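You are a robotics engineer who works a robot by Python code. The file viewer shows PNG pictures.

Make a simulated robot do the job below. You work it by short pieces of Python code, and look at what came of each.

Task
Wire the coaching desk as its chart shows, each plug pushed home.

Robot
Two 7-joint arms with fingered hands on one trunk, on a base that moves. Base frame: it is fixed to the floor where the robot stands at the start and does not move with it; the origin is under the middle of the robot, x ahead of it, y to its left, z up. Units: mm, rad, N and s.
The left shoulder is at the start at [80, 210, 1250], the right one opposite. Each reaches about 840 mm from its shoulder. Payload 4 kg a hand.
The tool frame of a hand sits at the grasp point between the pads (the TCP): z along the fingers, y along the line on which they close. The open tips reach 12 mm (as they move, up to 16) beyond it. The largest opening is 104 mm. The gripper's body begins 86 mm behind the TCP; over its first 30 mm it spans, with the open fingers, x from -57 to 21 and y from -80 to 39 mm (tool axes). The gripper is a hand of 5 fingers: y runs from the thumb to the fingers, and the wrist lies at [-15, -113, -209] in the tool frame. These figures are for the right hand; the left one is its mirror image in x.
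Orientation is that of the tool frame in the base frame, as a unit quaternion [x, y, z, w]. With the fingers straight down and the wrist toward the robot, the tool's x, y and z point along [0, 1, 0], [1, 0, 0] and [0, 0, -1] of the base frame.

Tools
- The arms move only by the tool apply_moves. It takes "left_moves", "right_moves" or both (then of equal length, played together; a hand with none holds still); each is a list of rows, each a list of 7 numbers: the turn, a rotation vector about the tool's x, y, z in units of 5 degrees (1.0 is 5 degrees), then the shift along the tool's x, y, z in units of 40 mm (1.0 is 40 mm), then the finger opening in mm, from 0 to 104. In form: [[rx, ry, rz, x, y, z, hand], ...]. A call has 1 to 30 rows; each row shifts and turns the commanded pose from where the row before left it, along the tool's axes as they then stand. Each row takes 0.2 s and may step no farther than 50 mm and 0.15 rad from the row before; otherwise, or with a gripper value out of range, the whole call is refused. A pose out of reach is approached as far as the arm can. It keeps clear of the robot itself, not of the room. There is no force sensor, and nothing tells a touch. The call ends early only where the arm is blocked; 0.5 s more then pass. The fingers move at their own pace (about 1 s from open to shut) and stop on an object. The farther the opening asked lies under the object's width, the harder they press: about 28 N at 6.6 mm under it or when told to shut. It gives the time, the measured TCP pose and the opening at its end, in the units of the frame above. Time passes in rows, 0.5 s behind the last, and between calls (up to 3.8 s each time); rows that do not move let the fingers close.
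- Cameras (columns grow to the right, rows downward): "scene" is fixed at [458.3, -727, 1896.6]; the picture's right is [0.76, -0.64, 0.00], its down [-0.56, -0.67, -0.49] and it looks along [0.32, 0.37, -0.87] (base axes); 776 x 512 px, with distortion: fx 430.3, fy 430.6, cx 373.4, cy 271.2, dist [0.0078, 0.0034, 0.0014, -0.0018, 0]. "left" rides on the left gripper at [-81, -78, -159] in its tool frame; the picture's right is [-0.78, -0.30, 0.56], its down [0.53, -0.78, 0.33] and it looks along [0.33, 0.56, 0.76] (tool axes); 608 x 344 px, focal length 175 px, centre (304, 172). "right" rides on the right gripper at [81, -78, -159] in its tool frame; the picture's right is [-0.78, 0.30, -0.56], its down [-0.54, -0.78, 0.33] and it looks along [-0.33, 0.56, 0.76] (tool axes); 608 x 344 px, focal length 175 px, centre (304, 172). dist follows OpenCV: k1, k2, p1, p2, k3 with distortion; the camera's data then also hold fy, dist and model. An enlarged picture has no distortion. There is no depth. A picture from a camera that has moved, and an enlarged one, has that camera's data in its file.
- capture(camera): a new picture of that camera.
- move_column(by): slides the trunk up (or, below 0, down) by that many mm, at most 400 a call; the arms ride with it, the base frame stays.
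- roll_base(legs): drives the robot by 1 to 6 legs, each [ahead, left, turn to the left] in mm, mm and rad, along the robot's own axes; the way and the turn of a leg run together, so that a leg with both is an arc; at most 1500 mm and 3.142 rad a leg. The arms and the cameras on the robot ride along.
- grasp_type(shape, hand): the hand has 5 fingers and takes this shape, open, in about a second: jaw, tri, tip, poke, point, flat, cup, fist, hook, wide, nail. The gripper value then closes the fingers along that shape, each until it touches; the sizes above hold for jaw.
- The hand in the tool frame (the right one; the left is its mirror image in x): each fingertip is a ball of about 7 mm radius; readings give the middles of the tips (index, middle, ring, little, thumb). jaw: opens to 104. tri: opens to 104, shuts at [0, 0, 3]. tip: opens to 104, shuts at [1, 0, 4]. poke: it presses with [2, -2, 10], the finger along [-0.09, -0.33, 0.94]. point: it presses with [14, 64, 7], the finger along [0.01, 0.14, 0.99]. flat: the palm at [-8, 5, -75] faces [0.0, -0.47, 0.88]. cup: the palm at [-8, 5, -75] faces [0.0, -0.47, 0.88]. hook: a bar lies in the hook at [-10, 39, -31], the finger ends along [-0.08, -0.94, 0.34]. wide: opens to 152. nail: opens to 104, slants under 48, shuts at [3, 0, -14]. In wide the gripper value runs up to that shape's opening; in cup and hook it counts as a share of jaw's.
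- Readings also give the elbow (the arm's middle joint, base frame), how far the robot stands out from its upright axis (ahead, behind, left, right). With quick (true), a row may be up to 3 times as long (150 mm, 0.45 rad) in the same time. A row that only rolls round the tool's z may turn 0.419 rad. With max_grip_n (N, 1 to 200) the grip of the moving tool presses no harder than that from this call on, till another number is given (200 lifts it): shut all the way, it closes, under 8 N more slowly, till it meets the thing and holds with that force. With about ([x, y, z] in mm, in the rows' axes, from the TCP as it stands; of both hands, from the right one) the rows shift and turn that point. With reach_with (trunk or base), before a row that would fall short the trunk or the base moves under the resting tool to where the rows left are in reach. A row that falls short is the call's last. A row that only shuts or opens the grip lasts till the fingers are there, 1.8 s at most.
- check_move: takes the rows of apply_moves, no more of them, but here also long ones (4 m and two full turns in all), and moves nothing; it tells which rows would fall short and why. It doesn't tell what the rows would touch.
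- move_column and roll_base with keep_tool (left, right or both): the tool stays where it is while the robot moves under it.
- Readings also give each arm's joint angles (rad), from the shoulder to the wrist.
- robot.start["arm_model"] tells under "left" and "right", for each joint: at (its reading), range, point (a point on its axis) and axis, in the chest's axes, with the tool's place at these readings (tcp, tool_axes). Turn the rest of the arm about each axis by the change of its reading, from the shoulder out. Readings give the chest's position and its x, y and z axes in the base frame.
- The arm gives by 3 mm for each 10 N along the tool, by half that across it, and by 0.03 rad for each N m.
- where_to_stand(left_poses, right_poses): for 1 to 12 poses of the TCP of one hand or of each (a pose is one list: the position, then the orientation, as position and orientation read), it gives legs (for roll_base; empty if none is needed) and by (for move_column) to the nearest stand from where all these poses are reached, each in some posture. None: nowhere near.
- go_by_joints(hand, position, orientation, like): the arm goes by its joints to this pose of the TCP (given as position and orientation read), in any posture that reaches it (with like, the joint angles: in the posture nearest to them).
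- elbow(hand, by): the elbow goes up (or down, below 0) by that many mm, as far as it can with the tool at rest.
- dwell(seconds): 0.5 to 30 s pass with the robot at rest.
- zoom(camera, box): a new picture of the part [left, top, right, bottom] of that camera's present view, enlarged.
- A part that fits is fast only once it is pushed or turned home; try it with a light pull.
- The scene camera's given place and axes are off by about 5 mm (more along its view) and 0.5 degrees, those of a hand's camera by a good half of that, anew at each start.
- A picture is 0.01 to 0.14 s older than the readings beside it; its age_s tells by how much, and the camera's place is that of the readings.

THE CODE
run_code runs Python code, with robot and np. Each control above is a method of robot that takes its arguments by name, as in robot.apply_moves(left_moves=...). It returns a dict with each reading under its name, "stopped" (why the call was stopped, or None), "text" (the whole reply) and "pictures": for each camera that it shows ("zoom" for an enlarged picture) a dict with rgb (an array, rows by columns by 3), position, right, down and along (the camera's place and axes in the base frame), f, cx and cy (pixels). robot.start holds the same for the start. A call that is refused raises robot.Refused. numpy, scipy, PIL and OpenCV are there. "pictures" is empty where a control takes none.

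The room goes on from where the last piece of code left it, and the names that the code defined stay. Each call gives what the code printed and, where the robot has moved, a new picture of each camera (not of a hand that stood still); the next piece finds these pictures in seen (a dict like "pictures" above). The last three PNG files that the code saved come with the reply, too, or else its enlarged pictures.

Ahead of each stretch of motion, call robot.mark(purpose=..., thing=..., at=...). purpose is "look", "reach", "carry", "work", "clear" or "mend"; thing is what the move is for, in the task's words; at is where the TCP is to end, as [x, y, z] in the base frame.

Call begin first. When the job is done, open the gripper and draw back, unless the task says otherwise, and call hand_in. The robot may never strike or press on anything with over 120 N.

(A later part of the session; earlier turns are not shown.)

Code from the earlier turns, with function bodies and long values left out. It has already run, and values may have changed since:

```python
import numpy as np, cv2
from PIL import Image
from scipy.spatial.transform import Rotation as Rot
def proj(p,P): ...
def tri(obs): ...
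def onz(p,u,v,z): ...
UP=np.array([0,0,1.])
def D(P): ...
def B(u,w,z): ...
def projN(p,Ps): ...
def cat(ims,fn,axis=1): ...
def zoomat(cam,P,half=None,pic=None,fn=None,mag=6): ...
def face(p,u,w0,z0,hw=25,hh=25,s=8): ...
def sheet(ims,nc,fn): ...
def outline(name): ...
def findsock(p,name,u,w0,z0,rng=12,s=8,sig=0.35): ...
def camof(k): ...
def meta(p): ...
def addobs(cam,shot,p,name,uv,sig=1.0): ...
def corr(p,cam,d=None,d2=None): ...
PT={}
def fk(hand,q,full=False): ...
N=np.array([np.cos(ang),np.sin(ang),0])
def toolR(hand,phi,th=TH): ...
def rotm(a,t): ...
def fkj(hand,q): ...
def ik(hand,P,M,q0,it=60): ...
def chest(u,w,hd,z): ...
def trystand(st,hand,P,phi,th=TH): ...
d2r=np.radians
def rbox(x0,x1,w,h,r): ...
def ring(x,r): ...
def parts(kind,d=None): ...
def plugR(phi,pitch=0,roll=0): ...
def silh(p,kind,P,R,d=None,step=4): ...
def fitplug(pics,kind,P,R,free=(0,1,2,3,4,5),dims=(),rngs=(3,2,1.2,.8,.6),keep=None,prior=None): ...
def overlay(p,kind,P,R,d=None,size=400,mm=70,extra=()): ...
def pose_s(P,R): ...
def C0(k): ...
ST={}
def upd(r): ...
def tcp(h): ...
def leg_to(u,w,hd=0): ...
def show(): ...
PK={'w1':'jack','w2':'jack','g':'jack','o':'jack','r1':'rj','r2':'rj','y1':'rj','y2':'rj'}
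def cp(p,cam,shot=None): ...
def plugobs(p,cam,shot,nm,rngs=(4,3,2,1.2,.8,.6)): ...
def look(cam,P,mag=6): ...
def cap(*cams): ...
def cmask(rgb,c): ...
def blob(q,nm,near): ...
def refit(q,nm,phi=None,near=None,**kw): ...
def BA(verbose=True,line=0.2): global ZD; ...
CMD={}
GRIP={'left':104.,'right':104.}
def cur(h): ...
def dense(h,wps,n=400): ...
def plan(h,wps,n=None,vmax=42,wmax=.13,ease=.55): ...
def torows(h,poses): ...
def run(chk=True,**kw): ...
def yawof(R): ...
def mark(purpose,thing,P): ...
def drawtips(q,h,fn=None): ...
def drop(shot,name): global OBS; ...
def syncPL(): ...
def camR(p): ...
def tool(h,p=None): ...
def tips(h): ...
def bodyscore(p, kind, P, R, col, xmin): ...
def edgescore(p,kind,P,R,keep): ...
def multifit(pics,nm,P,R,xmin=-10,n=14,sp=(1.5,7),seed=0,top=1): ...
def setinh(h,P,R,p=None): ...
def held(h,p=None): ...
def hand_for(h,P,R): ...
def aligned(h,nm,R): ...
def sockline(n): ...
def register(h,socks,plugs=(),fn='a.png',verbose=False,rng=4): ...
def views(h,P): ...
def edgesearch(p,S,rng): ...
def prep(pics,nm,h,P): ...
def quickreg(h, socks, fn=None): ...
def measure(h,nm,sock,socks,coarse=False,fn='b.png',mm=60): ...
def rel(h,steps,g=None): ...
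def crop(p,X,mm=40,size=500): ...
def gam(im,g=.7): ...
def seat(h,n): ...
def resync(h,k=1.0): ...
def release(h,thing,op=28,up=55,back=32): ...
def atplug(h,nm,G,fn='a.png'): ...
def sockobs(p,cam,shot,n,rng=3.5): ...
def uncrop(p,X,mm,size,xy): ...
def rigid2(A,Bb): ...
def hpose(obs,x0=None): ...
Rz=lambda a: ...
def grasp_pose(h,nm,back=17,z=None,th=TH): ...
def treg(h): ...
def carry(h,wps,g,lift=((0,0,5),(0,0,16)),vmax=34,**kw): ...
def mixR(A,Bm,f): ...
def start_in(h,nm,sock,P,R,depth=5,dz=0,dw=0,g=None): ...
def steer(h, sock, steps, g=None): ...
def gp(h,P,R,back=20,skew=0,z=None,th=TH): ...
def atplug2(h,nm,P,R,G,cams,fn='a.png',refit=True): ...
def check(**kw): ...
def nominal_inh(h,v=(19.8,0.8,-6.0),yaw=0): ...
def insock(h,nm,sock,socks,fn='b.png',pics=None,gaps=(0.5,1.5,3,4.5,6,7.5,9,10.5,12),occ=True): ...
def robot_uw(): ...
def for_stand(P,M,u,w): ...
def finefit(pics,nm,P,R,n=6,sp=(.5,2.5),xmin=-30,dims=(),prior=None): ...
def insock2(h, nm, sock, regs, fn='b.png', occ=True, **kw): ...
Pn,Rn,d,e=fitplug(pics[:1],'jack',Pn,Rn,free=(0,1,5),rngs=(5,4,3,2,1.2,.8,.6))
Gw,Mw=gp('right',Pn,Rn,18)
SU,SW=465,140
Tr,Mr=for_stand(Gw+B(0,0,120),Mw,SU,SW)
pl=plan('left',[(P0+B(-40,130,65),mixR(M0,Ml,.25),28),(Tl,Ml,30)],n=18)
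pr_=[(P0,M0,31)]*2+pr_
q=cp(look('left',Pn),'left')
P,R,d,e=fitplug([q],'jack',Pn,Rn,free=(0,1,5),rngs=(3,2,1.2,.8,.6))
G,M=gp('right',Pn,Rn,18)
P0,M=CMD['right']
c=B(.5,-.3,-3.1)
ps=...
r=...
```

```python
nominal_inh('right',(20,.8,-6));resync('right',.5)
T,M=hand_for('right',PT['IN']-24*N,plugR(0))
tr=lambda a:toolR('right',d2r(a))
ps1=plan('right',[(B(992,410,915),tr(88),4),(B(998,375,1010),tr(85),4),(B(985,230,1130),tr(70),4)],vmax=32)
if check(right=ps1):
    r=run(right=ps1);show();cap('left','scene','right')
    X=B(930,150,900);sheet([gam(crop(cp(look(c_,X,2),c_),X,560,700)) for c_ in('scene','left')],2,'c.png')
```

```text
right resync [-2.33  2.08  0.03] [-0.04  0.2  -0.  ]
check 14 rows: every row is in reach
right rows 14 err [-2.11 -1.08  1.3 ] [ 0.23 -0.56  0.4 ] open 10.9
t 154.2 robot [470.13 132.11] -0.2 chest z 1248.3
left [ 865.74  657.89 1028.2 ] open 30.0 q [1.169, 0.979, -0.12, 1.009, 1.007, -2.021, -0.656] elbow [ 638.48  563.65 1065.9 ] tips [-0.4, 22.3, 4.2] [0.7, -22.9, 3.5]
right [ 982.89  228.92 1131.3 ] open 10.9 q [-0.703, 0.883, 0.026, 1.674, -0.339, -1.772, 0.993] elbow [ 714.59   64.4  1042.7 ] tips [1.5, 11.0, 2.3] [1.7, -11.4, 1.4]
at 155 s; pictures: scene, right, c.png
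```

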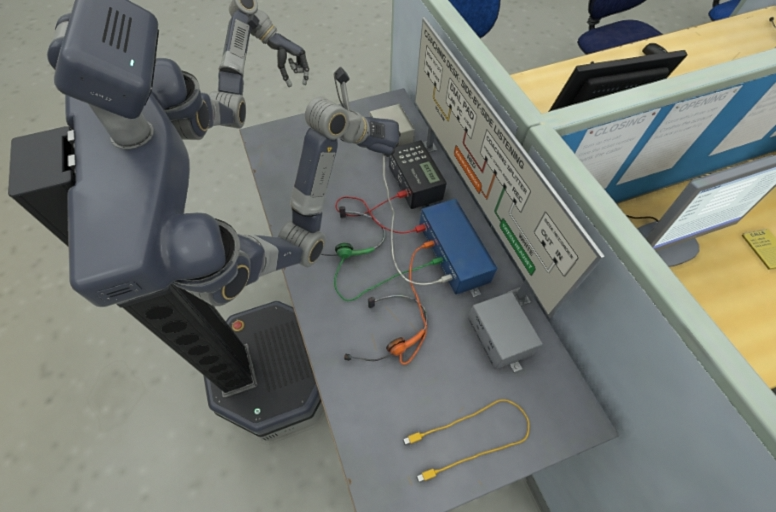

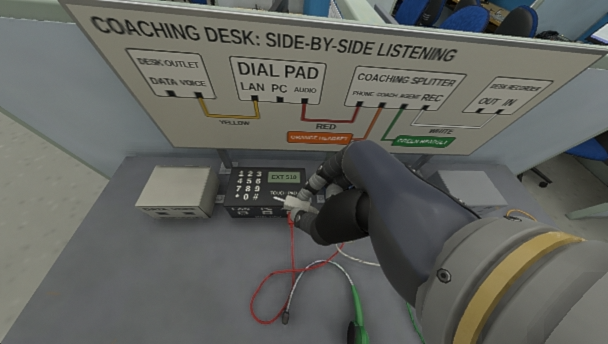

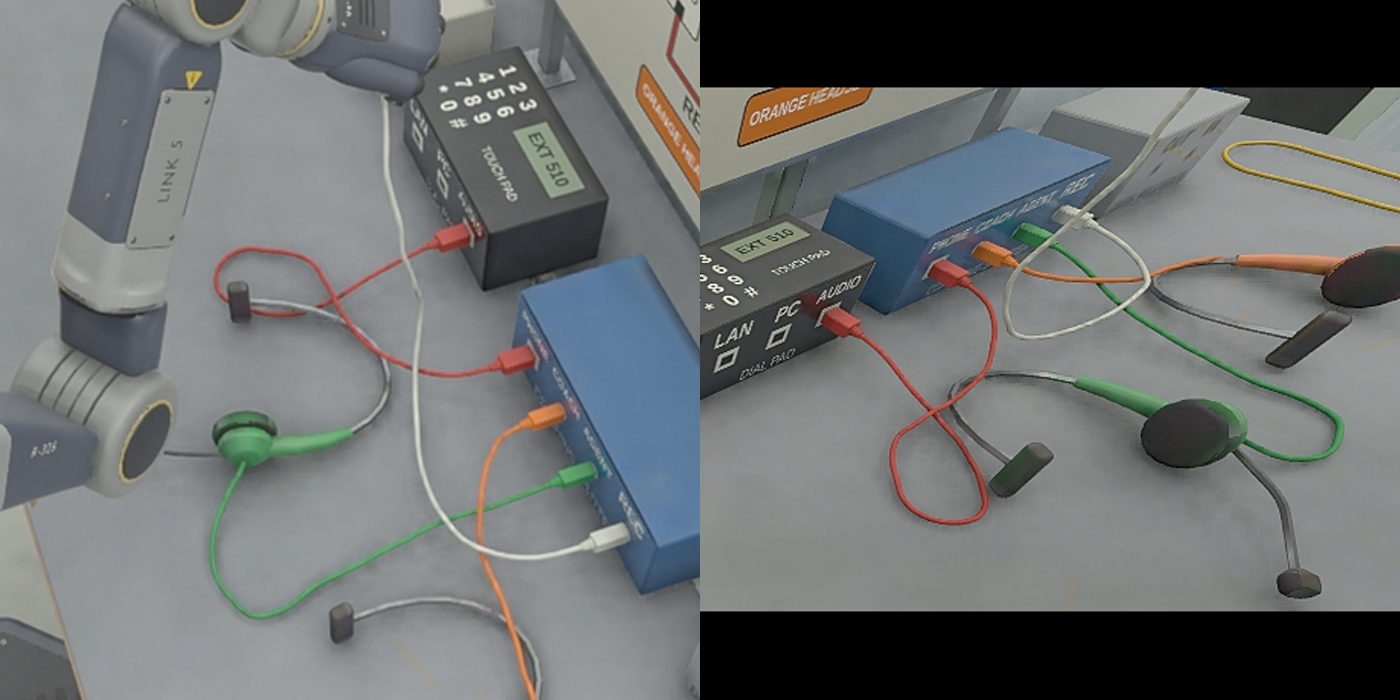

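```python
ps=plan('right',[(B(970,30,1205),tr(40),4),(B(972,-195,1165),tr(8),4),(B(992,-290,1040),M,4),(T+B(-14,0,55),M,4),(T,M,4)],vmax=35)
if check(right=ps):
    r=run(right=ps);show();cap('left','scene','right')
    quickreg('right',['OUT','IN'])
    P,R=held('right');pics=prep(views('right',P+2*N),'w2','right',P)
    P,R=finefit(pics,'w2',P,R,n=10,sp=(1.2,3),prior=(5,5,5,4,8,8));setinh('right',P,R)
    print('tip - socket',D(P+R[:,0]*14-PT['IN']))
    sheet([gam(overlay(p,'jack',P,R,size=600,mm=75,extra=[sockline('IN'),[PT['IN']]])) for p in pics],2,'b.png')
```

```text
check 25 rows: every row is in reach
right rows 25 err [-1.47 -0.87  0.79] [ 0.17 -0.33  0.11] open 10.9
t 160.8 robot [470.13 132.11] -0.2 chest z 1248.5
left [ 865.71  657.67 1028.2 ] open 30.0 q [1.171, 0.983, -0.12, 1.004, 1.007, -2.021, -0.658] elbow [ 638.48  563.65 1065.9 ] tips [-0.4, 22.3, 4.2] [0.7, -22.9, 3.5]
right [1022.   -288.23  897.1 ] open 10.9 q [-0.515, 0.628, 1.176, 1.517, -0.819, -0.979, 1.098] elbow [ 682.38   22.05 1001.2 ] tips [1.3, 11.3, 2.5] [2.9, -11.3, 3.1]
right41 [ 0.05 -0.05  0.02] [-0.58 -0.56  0.19] res 0.4
1.03 uwz [1043.17 -288.52  893.53] yaw -2.7 pitch 5.2 roll 11.4 0.16 tip [1057.1  -289.17  894.79]
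1.14 uwz [1042.94 -288.13  894.4 ] yaw -4.8 pitch 1.0 roll 24.6 0.18 tip [1056.88 -289.29  894.64]
1.2 uwz [1042.7  -288.04  894.07] yaw -4.6 pitch -0.9 roll 5.6 0.18 tip [1056.65 -289.16  893.86]
1.2 uwz [1042.67 -288.03  894.08] yaw -4.5 pitch -0.9 roll 5.4 0.15 tip [1056.62 -289.13  893.87]
in hand [21.66 -2.03 -4.98] yaw -2.8 pitch 5.0 roll 11.1
tip - socket [-10.38  -2.6    4.48]
at 161 s; pictures: scene, right, b.png
```

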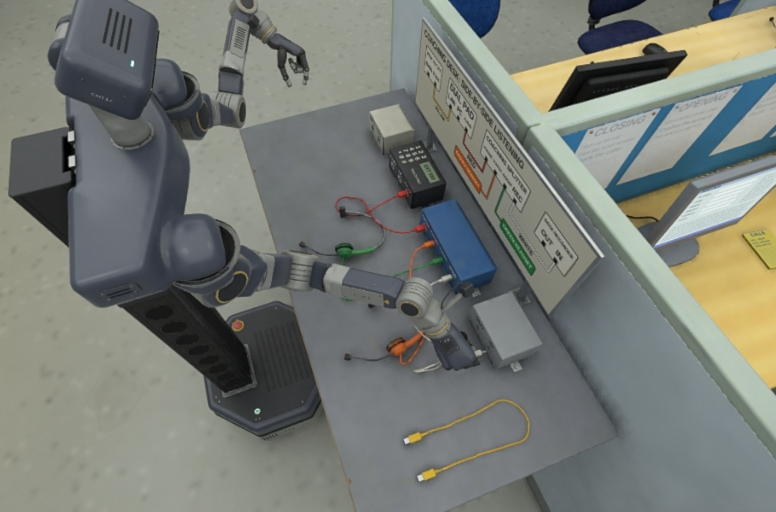

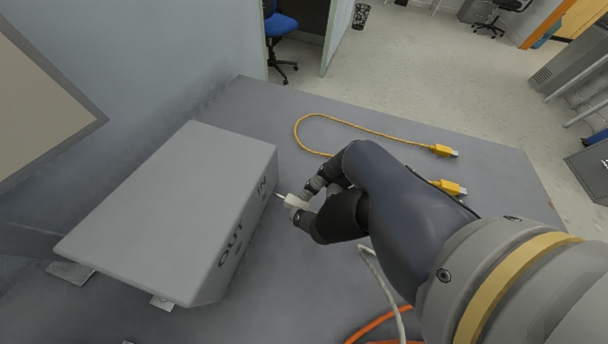

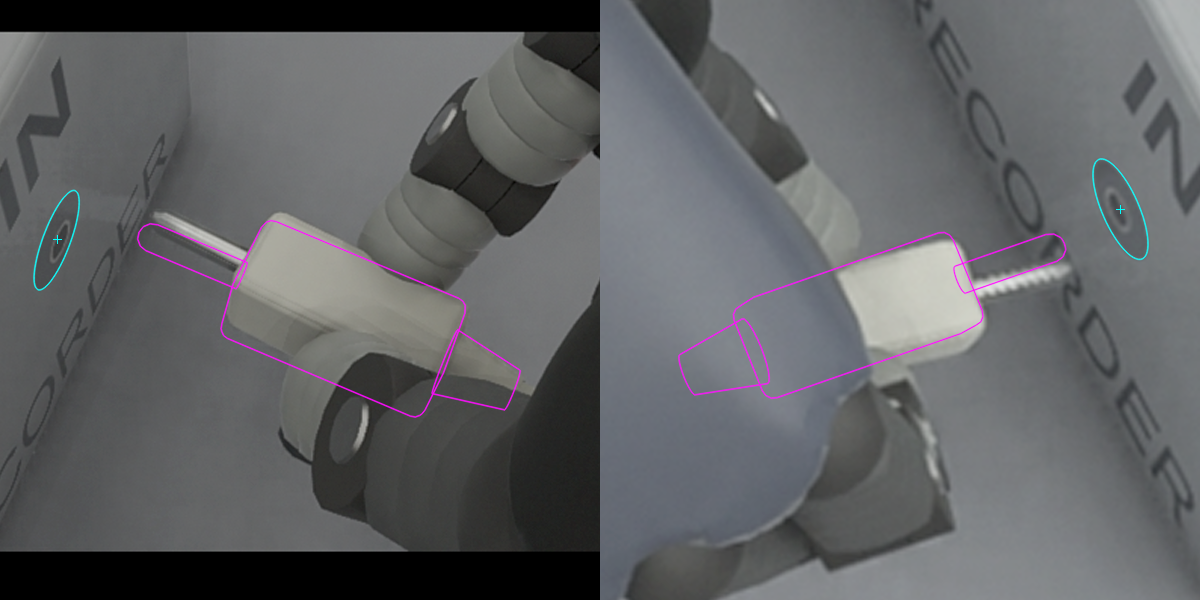

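```python
def unover(p,P,R,size,mm,xy):
    c=projN(p,P+R@np.array([-8,0,0]));sc=p['f']/((P-p['position'])@p['along']);k=size/(mm*sc);return (np.array(xy,float)-size/2)/k+c
def t2(a,b,mm=75): return tri([(pics[0],*unover(pics[0],P,R,600,mm,a)),(pics[1],*unover(pics[1],P,R,600,mm,b))])
tp,e1=t2((152,216),(472,268));bs,e2=t2((245,266),(372,293));print(D(tp),e1,D(bs),e2)
a=(tp-bs)/np.linalg.norm(tp-bs);a_=D(a);R0=plugR(np.arctan2(a_[1],a_[0]),np.arcsin(a_[2]));print(pose_s(tp-14*a,R0))
P,R=finefit(pics,'w2',tp-14*a,R0,n=10,sp=(.5,3),prior=(5,5,5,8,8,8));setinh('right',P,R)
print('tip - socket',D(P+R[:,0]*14-PT['IN']))
sheet([gam(overlay(p,'jack',P,R,size=600,mm=75,extra=[sockline('IN'),[PT['IN']]])) for p in pics],2,'b.png')
```

```text
[1056.73 -292.21  893.87] [0.1, 0.1] [1043.69 -290.38  892.65] [0.4, 0.4]
uwz [1042.92 -290.27  892.58] yaw -8.0 pitch 5.3 roll 0.0
0.63 uwz [1043.09 -290.09  893.95] yaw -5.5 pitch 6.8 roll 5.1 0.16 tip [1056.93 -291.43  895.6 ]
0.64 uwz [1043.09 -290.09  893.89] yaw -5.4 pitch 6.9 roll 4.4 0.16 tip [1056.93 -291.39  895.56]
0.65 uwz [1043.09 -290.08  893.93] yaw -5.4 pitch 7.0 roll 4.8 0.16 tip [1056.93 -291.39  895.63]
0.65 uwz [1042.89 -290.35  893.25] yaw -7.7 pitch 1.8 roll 5.2 0.13 tip [1056.76 -292.23  893.68]
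in hand [21.57 -3.59 -4.56] yaw -5.7 pitch 6.6 roll 4.8
tip - socket [-10.55  -4.86   5.29]
at 161 s; pictures: b.png
```

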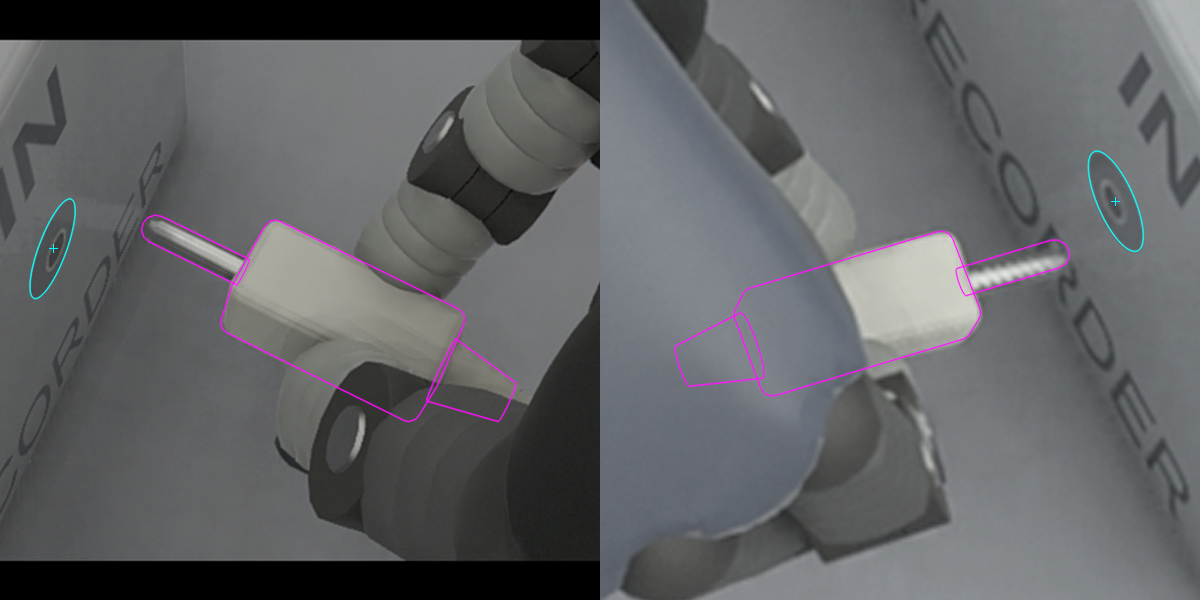

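```python
import inspect
print(D(P), D(tcp('right')[0]) if isinstance(tcp('right'),tuple) else tcp('right'))
```

```text
[1043.09 -290.09  893.95] [1022.   -288.23  897.1 ]
at 161 s; pictures: none, as the robot has not moved
```

```python
print(CMD['right'][0], D(CMD['right'][0]), GRIP)
print(D(PT['IN']), D(PT['OUT']))
Pm=B(1043.0,-290.2,893.5); Rm=plugR(d2r(-7),d2r(4),d2r(5)) if False else None
print(pose_s(P,R))
sheet([gam(overlay(p,'jack',P,R,size=700,mm=60,extra=[sockline('IN'),[PT['IN']]])) for p in pics],len(pics),'b.png')
```

```text
[ 862.38 -621.59  896.31] [1023.47 -287.37  896.31] {'left': 30.0, 'right': 4.0}
[1067.47 -286.57  890.31] [1067.57 -228.44  890.31]
uwz [1043.09 -290.09  893.95] yaw -5.5 pitch 6.8 roll 5.1
at 161 s; pictures: b.png
```

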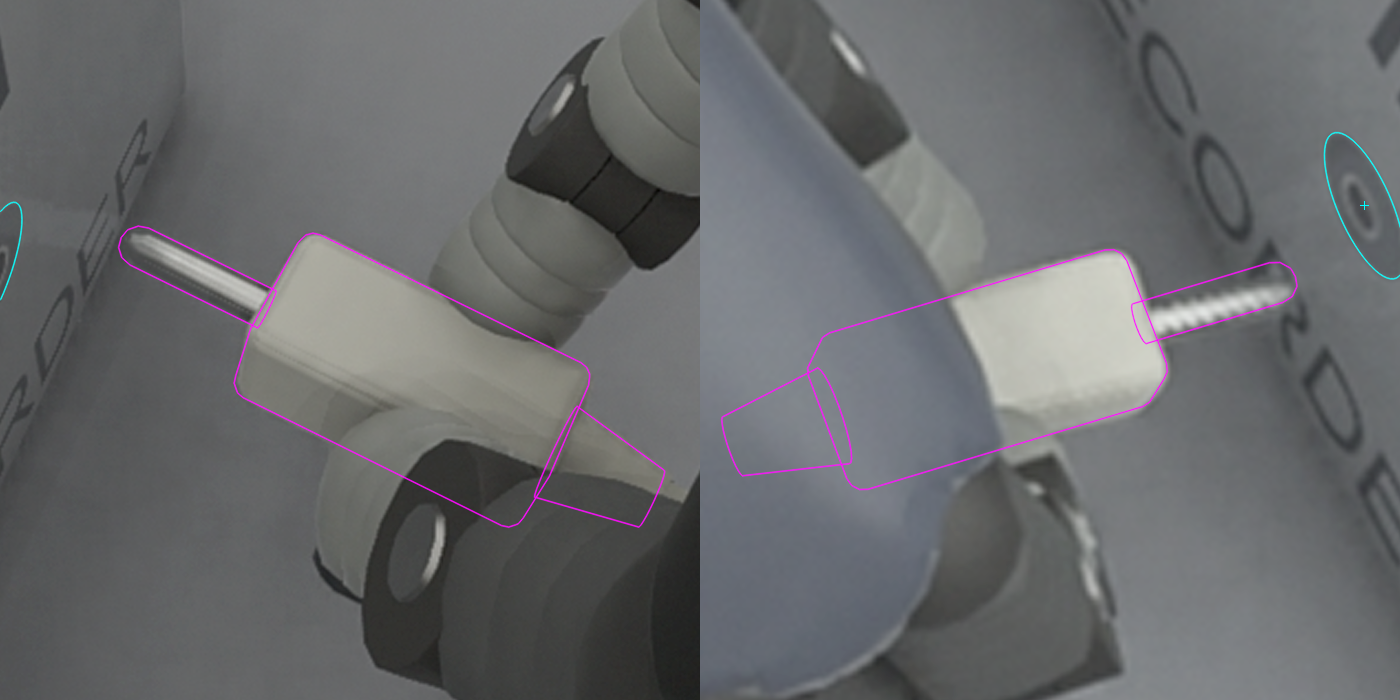

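```python
R=plugR(d2r(-7),d2r(3.5),d2r(5)); tipP=B(1056.8,-292.1,894.2); P=tipP-14*R[:,0]
setinh('right',P,R)
ps=start_in('right','w2','IN',P,R,depth=5,dz=0)
# stop 3 mm before the hole
P0,M0=CMD['right']; Rt=aligned('right','w2',R); dR=Rt@R.T
def at_(s,f):
    d=Rot.from_rotvec(Rot.from_matrix(dR).as_rotvec()*f).as_matrix();S=PT['IN']
    F=S+(s-14)*N+(1-f)*((P-S)-((P-S)@N)*N)
    return F+d@(P0-P),d@M0,4.
ps=[at_(-8.5,.45),at_(-5.5,.85),at_(-3.2,1)]
print([D(p[0]) for p in ps])
mark('carry','white plug to the recorder IN',ps[-1][0])
if check(right=ps):
    run(right=ps)
    P,R,pics=measure('right','w2','IN',['OUT','IN'])
```

```text
in hand [21.41 -3.9  -5.15] yaw -7.2 pitch 3.3 roll 4.7
[array([1025.47, -286.72,  895.48]), array([1028.49, -286.15,  894.75]), array([1030.81, -285.94,  894.47])]
check 3 rows: every row is in reach
right rows 3 err [-0.71 -1.15  0.13] [ 0.11 -0.53 -0.12] open 10.9
right42 [ 0.01 -0.02  0.03] [-0.33 -0.21  0.02] res 0.4
1.1 uwz [1050.43 -284.84  891.77] yaw 1.3 pitch 3.9 roll 3.3 0.24 tip [1064.39 -284.52  892.71]
1.18 uwz [1051.32 -285.59  888.83] yaw 3.1 pitch 4.8 roll 10.1 0.2 tip [1065.24 -284.83  890.01]
1.19 uwz [1050.39 -285.99  891.8 ] yaw 4.0 pitch -2.1 roll -20.8 0.16 tip [1064.35 -285.01  891.29]
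1.23 uwz [1050.25 -286.05  891.69] yaw 3.4 pitch -3.9 roll -20.7 0.16 tip [1064.2  -285.23  890.74]
in hand [20.09 -1.23 -3.42] yaw -5.7 pitch 6.8 roll 3.1
tip - socket [-3.08  2.05  2.4 ] front - socket [-17.05   1.73   1.46]
at 162 s; pictures: scene, right, b.png
```

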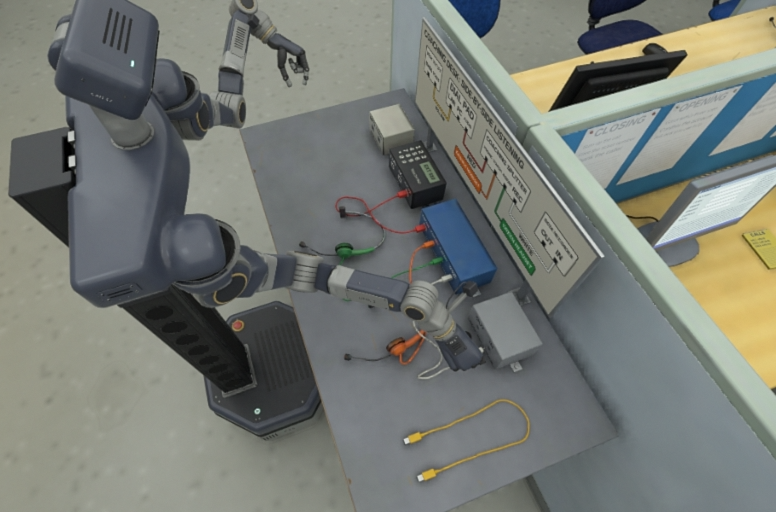

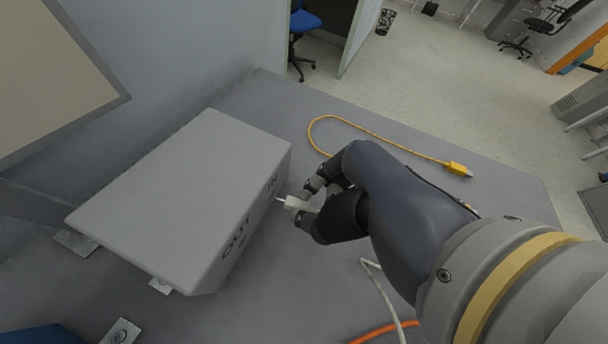

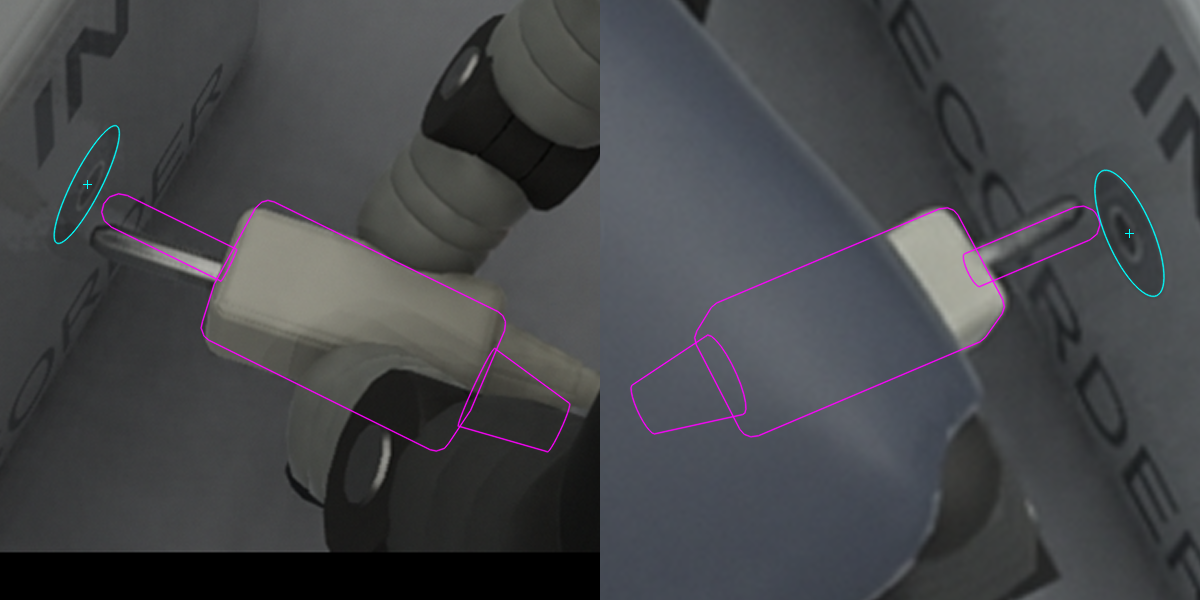

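```python
a=t2((93,237),(480,206),60); b=t2((218,274),(378,262),60)
print(a,b)
```

```text
(array([ 902.59, -630.72,  889.48]), [0.2, 0.2]) (array([ 889.73, -628.04,  890.77]), [0.4, 0.4])
at 162 s; pictures: none, as the robot has not moved
```

```python
print(D(a[0]),D(b[0]),D(a[0]-PT['IN']))
dv=D(a[0]-b[0]);print(dv,np.degrees(np.arctan2(dv[1],dv[0])),np.degrees(np.arcsin(dv[2]/np.linalg.norm(dv))))
R1=plugR(np.arctan2(dv[1],dv[0]),np.arcsin(dv[2]/np.linalg.norm(dv)),d2r(3));P1=b[0]
P,R=finefit(pics,'w2',P1,R1,n=8,sp=(.4,2.5))
sheet([gam(overlay(p,'jack',P,R,size=700,mm=60,extra=[sockline('IN'),[PT['IN']]])) for p in pics],len(pics),'b.png')
```

```text
[1064.37 -282.13  889.48] [1051.37 -284.02  890.77] [-3.1   4.44 -0.83]
[13.    1.9  -1.28] 8.301344722271647 -5.584158509862693
0.86 uwz [1050.58 -284.12  889.96] yaw 8.5 pitch -0.8 roll 2.1 0.1 tip [1064.42 -282.04  889.78]
0.86 uwz [1050.59 -284.13  889.93] yaw 8.5 pitch -0.8 roll 2.1 0.11 tip [1064.43 -282.06  889.74]
0.86 uwz [1050.58 -284.12  889.96] yaw 8.5 pitch -0.7 roll 2.1 0.11 tip [1064.43 -282.05  889.77]
0.86 uwz [1050.58 -284.12  889.94] yaw 8.5 pitch -0.8 roll 2.1 0.11 tip [1064.43 -282.05  889.75]
at 162 s; pictures: b.png
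```

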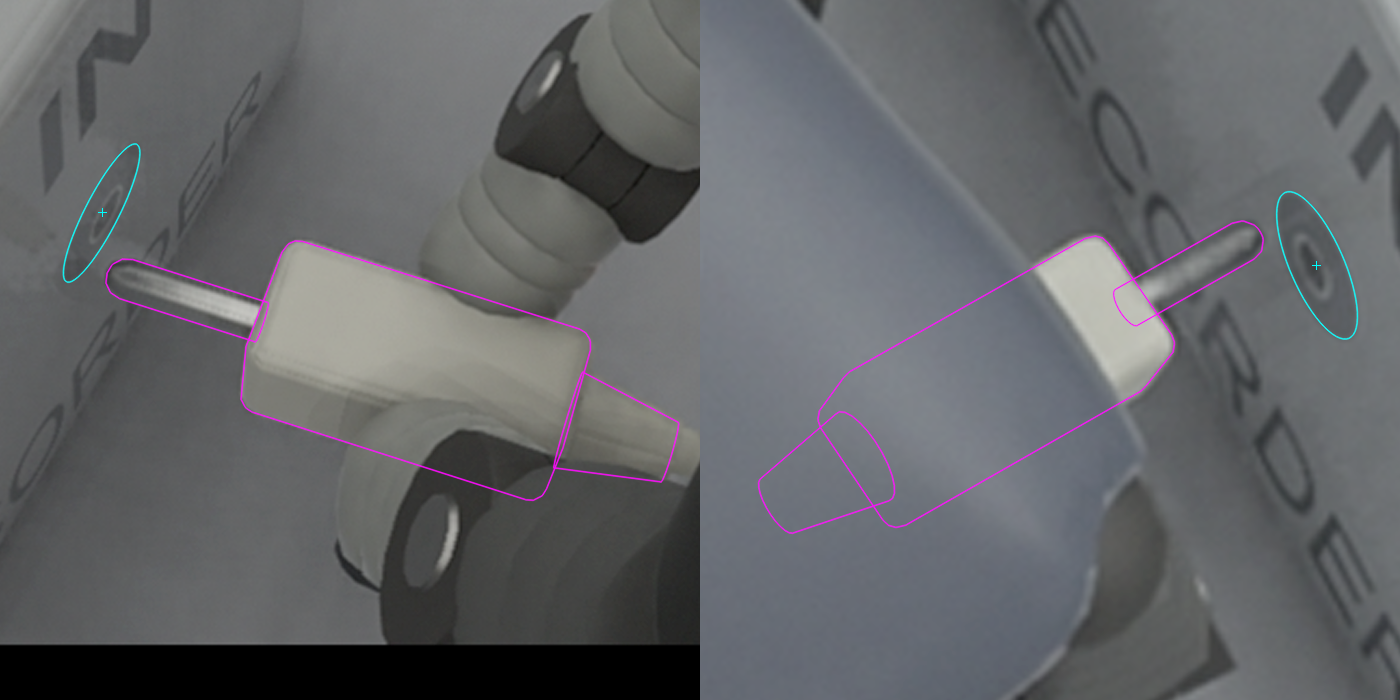

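```python
setinh('right',P,R)
P0,M0=CMD['right']; Rt=aligned('right','w2',R); dR=Rt@R.T
ps=[at_(-3.0,.5),at_(-2.6,.9),at_(-2.0,1)]
print([D(p[0]) for p in ps])
if check(right=ps):
    run(right=ps)
    P,R,pics=measure('right','w2','IN',['OUT','IN'])
```

```text
in hand [20.43 -0.54 -5.21] yaw 1.5 pitch 2.1 roll 1.6
[array([1030.6 , -285.69,  894.51]), array([1030.99, -285.49,  894.54]), array([1031.6 , -285.44,  894.55])]
check 3 rows: every row is in reach
right rows 3 err [ 0.9  -0.34  0.95] [ 0.12 -0.39  0.04] open 11.0
right43 [ 0.03 -0.01  0.01] [-0.2  -0.27  0.13] res 0.2
0.69 uwz [1052.83 -286.94  889.65] yaw -1.3 pitch 0.0 roll 1.1 0.12 tip [1066.83 -287.26  889.66]
0.7 uwz [1052.85 -286.96  889.61] yaw -1.4 pitch -0.1 roll 1.4 0.13 tip [1066.84 -287.31  889.58]
0.7 uwz [1052.84 -286.96  889.61] yaw -1.5 pitch -0.2 roll 1.3 0.12 tip [1066.84 -287.32  889.56]
0.7 uwz [1052.85 -286.96  889.6 ] yaw -1.5 pitch -0.2 roll 1.4 0.12 tip [1066.84 -287.32  889.55]
in hand [20.68 -0.99 -4.87] yaw 0.3 pitch 2.3 roll 0.6
tip - socket [-0.65 -0.69 -0.65] front - socket [-14.64  -0.37  -0.66]
at 164 s; pictures: scene, right, b.png
```

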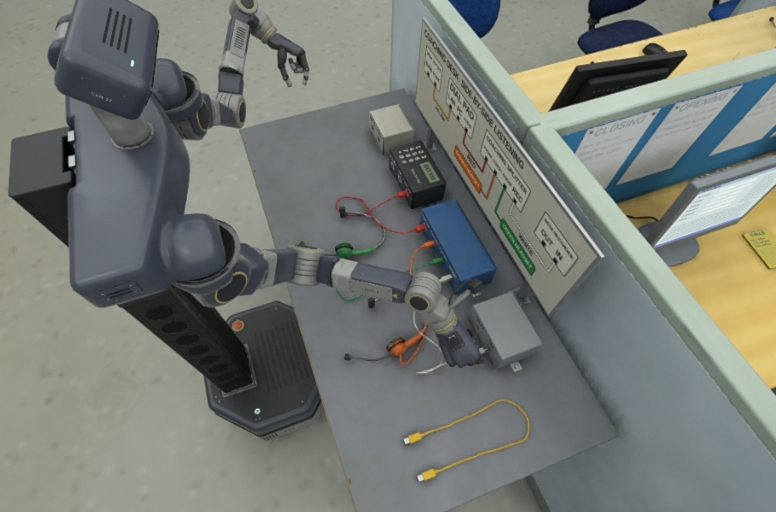

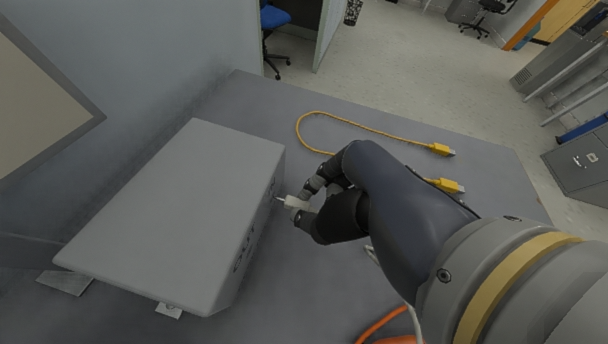

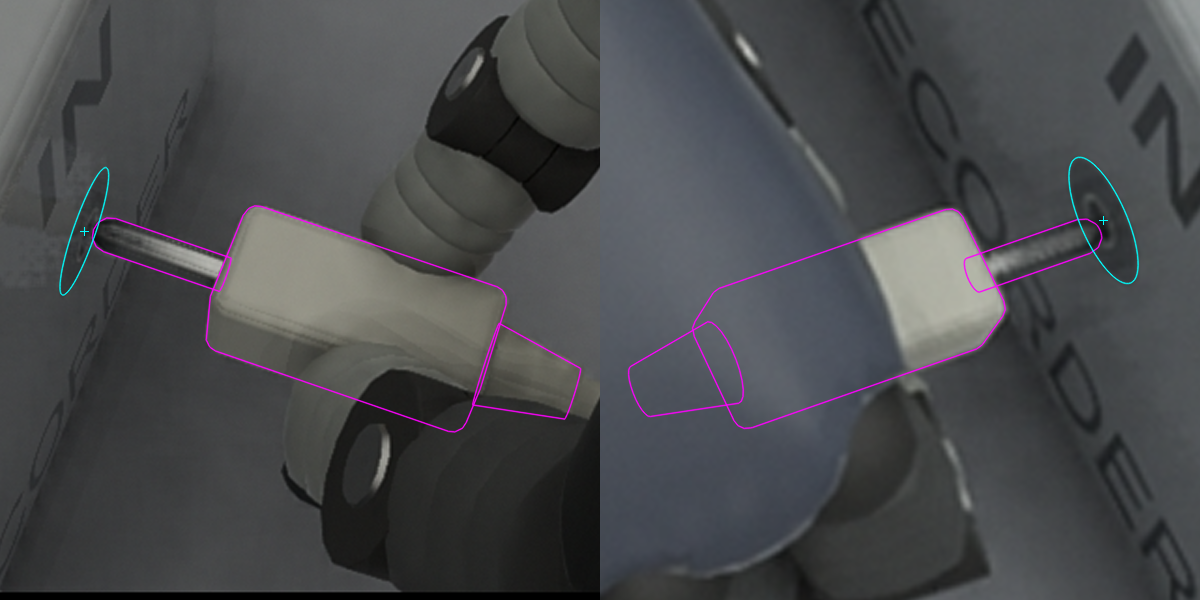

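```python
ps=steer('right','IN',[(.2,.55,.45,.6),(2,.6,.45,1),(4,.6,.45,1),(6.3,.6,.45,1)])
mark('work','push the white plug into IN',ps[-1][0]+18*N)
if check(right=ps):
    run(right=ps)
    P,R=insock('right','w2','IN',['OUT'],gaps=(6,7.5,9,10.5,12,13.5))
```

```text
check 4 rows: every row is in reach
right rows 4 err [-1.39 -0.8  -0.  ] [-0.08 -0.18 -0.29] open 11.0
right44 [ 0.08  0.06 -0.01] [ 0.69 -0.86  0.52] res 0.3
IN -1.72 uwz [1057.16 -286.45  890.43] yaw 1.8 pitch 5.8 roll 1.7 0.11 front - socket [-10.31   0.12   0.12]
IN -1.69 uwz [1057.01 -286.58  890.18] yaw 0.3 pitch 2.0 roll 0.9 0.09 front - socket [-10.46  -0.01  -0.13]
at 165 s; pictures: scene, right, b.png
```

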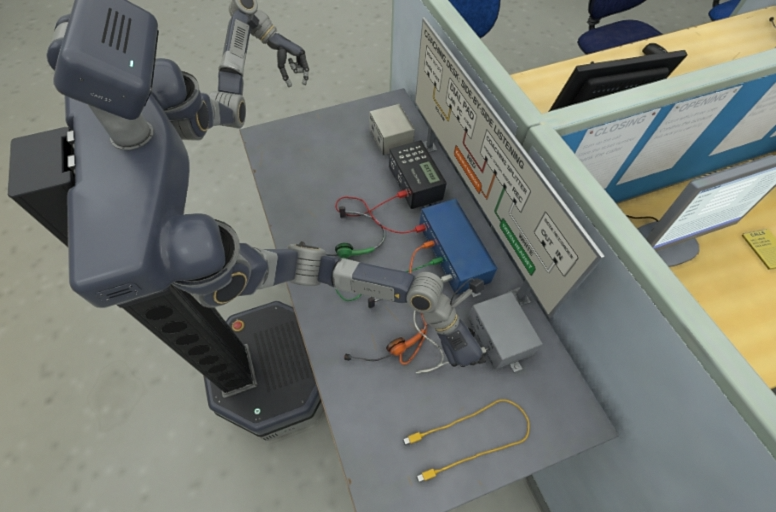

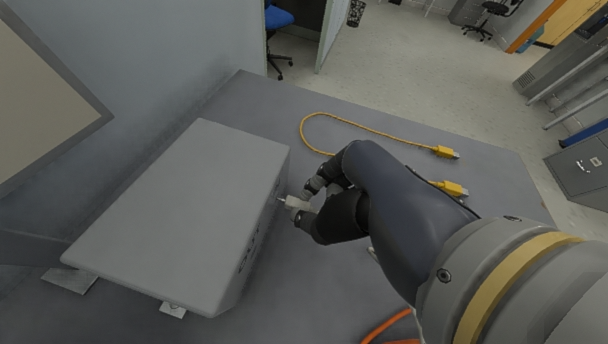

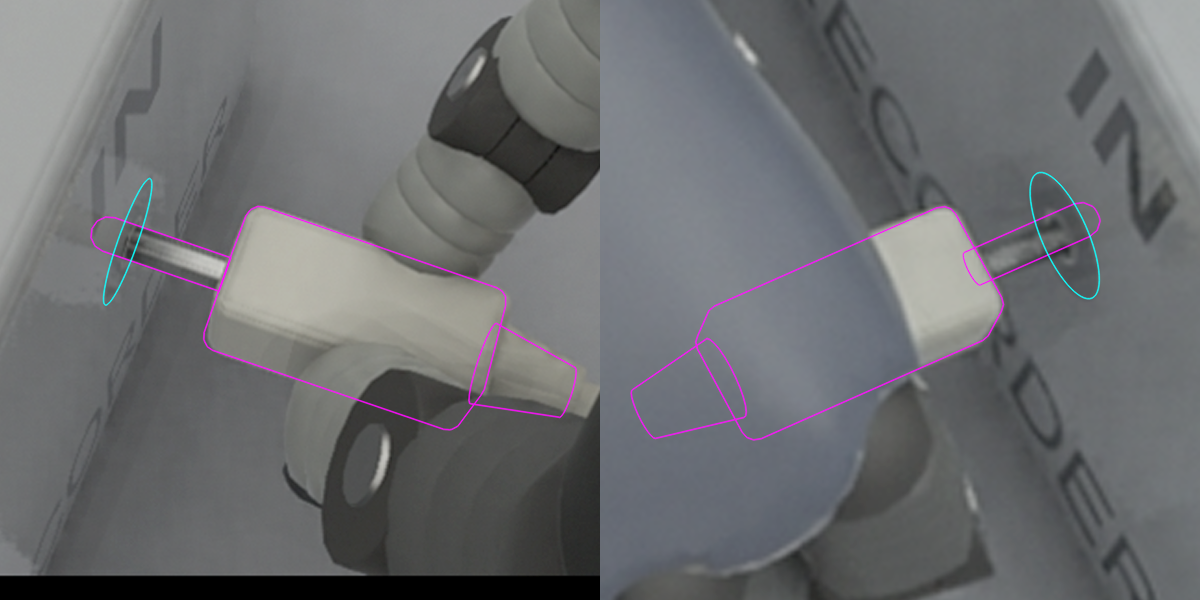

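```python
ps=steer('right','IN',[(3,.2,0,0),(7,.4,0,0),(11,.6,0,0),(14.5,.6,0,0),(17,.6,0,0),(18.5,.6,0,0)])
if check(right=ps):
    run(right=ps)
    P,R=insock('right','w2','IN',['OUT'],gaps=(.5,1.5,3,4.5,6))
```

```text
check 6 rows: every row is in reach
right rows 6 err [-8.15 -2.32  0.8 ] [ 0.    0.29 -0.97] open 10.0
right45 [0.08 0.03 0.  ] [ 0.24 -0.86  0.4 ] res 0.3
IN -1.29 uwz [1063.03 -287.84  889.46] yaw 2.0 pitch 0.1 roll 1.1 0.08 front - socket [-4.44 -1.27 -0.85]
IN -1.26 uwz [1063.04 -287.98  889.31] yaw 0.6 pitch -0.1 roll 0.8 0.1 front - socket [-4.43 -1.41 -1.  ]
at 167 s; pictures: scene, right, b.png
```

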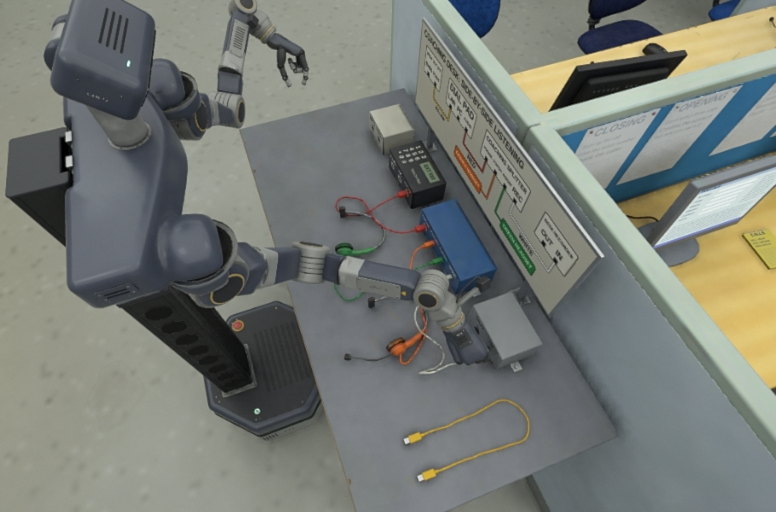

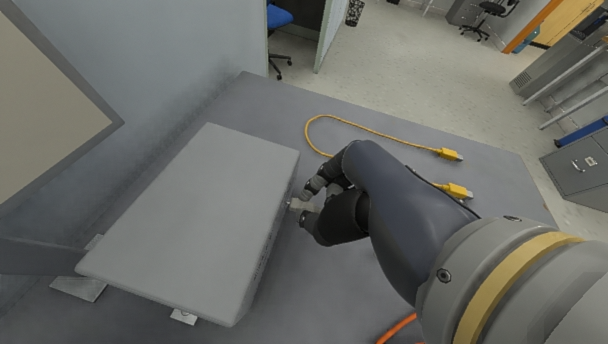

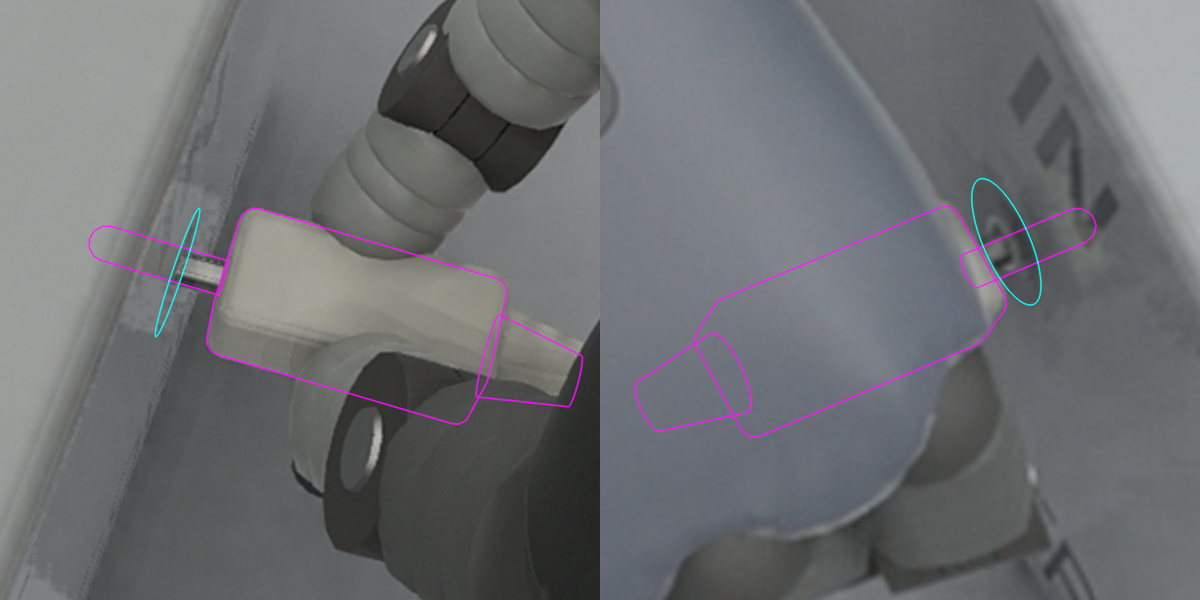

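```python
cap('right','scene');quickreg('right',['OUT'])
pics=prep(views('right',PT['IN']-8*N),'w2','right',PT['IN'])
for yaw in (0,3,6):
    P1,R1,d,e=fitplug(pics[:1],'jack',PT['IN']-4.4*N,plugR(d2r(yaw)),rngs=(1.5,1.2,.8,.6),keep=lambda i,x:True,prior=(5,.3,.3,8,8,5))
    print(pose_s(P1,R1),e,D(P1-PT['IN']))
t,M=tool('right');print(D(t),[D(x) for x in tips('right')][:5])
sheet([gam(overlay(pics[0],'jack',P1,R1,size=900,mm=60,extra=[sockline('IN')])),gam(crop(pics[0],PT['IN']-14*N,size=900) if 'size' in inspect.signature(crop).parameters else crop(pics[0],PT['IN']-14*N))],2,'b.png')
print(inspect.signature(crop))
```

```text
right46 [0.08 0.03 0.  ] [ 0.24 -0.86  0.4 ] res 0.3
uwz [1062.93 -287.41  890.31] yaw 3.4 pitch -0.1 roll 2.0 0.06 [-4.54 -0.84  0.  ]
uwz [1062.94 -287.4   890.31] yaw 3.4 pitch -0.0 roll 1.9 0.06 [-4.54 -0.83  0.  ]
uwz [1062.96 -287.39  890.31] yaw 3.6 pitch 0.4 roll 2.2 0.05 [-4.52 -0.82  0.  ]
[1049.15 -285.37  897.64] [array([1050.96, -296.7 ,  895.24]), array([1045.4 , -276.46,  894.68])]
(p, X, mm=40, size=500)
at 167 s; pictures: b.png
```

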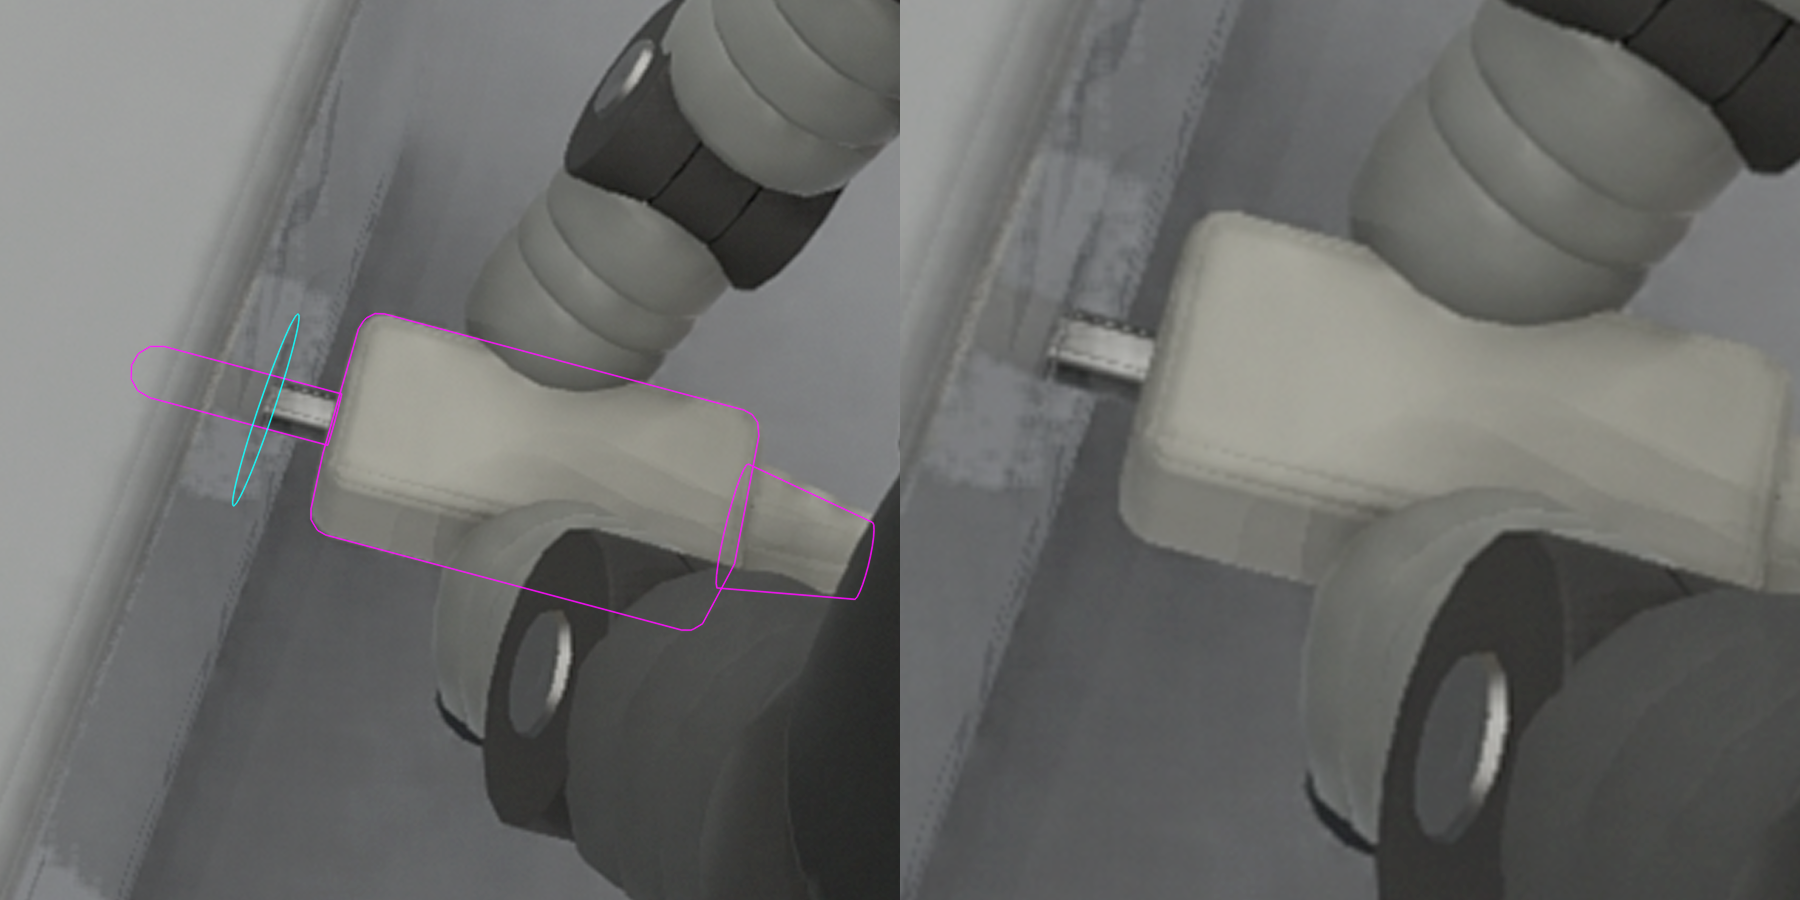

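```python
ps=steer('right','IN',[(-.5,1,-.3,-1.5),(-.5,2,-.6,-3),(.3,2.5,-.7,-3.5),(1,2.6,-.7,-3.5)])
def jackfit(h,nm,sock,socks,gaps=(.5,2,4.4)):
    cap(h);quickreg(h,socks)
    pics=prep(views(h,PT[sock]-8*N),nm,h,PT[sock]);out=[]
    for gap in gaps:
        P1,R1,d,e=fitplug(pics[:1],PK[nm],PT[sock]-gap*N,plugR(0),rngs=(1.5,1.2,.8,.6),keep=lambda i,x:i==0,prior=(5,.3,.3,8,5,5))
        s=edgescore(pics[0],PK[nm],P1,R1,lambda i,x:i==0);out.append((-s,P1,R1));print(round(s,2),pose_s(P1,R1),e,D(P1-PT[sock]))
    out.sort(key=lambda o:o[0]);P1,R1=out[0][1:]
    print('tips',[D(x) for x in tips(h)])
    sheet([gam(overlay(p,PK[nm],P1,R1,size=700,mm=60,extra=[sockline(sock)])) for p in pics],2,'b.png');return P1,R1
if check(right=ps):
    run(right=ps)
    P,R=jackfit('right','w2','IN',['OUT'])
```

```text
check 4 rows: every row is in reach
right rows 4 err [-4.67 -4.85  1.7 ] [-0.02 -0.2  -0.5 ] open 10.1
right47 [ 0.01 -0.02  0.01] [-0.2  -0.09  0.01] res 0.1
0.55 uwz [1067.89 -286.21  890.3 ] yaw 0.9 pitch 1.1 roll -1.6 0.04 [ 0.42  0.35 -0.01]
0.47 uwz [1065.65 -286.22  890.29] yaw 0.6 pitch 0.2 roll -1.6 0.02 [-1.82  0.35 -0.02]
0.33 uwz [1063.7  -286.25  890.29] yaw 0.6 pitch 0.3 roll -1.8 0.03 [-3.78  0.32 -0.02]
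tips [array([1054.29, -296.37,  893.35]), array([1050.34, -275.6 ,  893.52])]
at 168 s; pictures: scene, right, b.png
```

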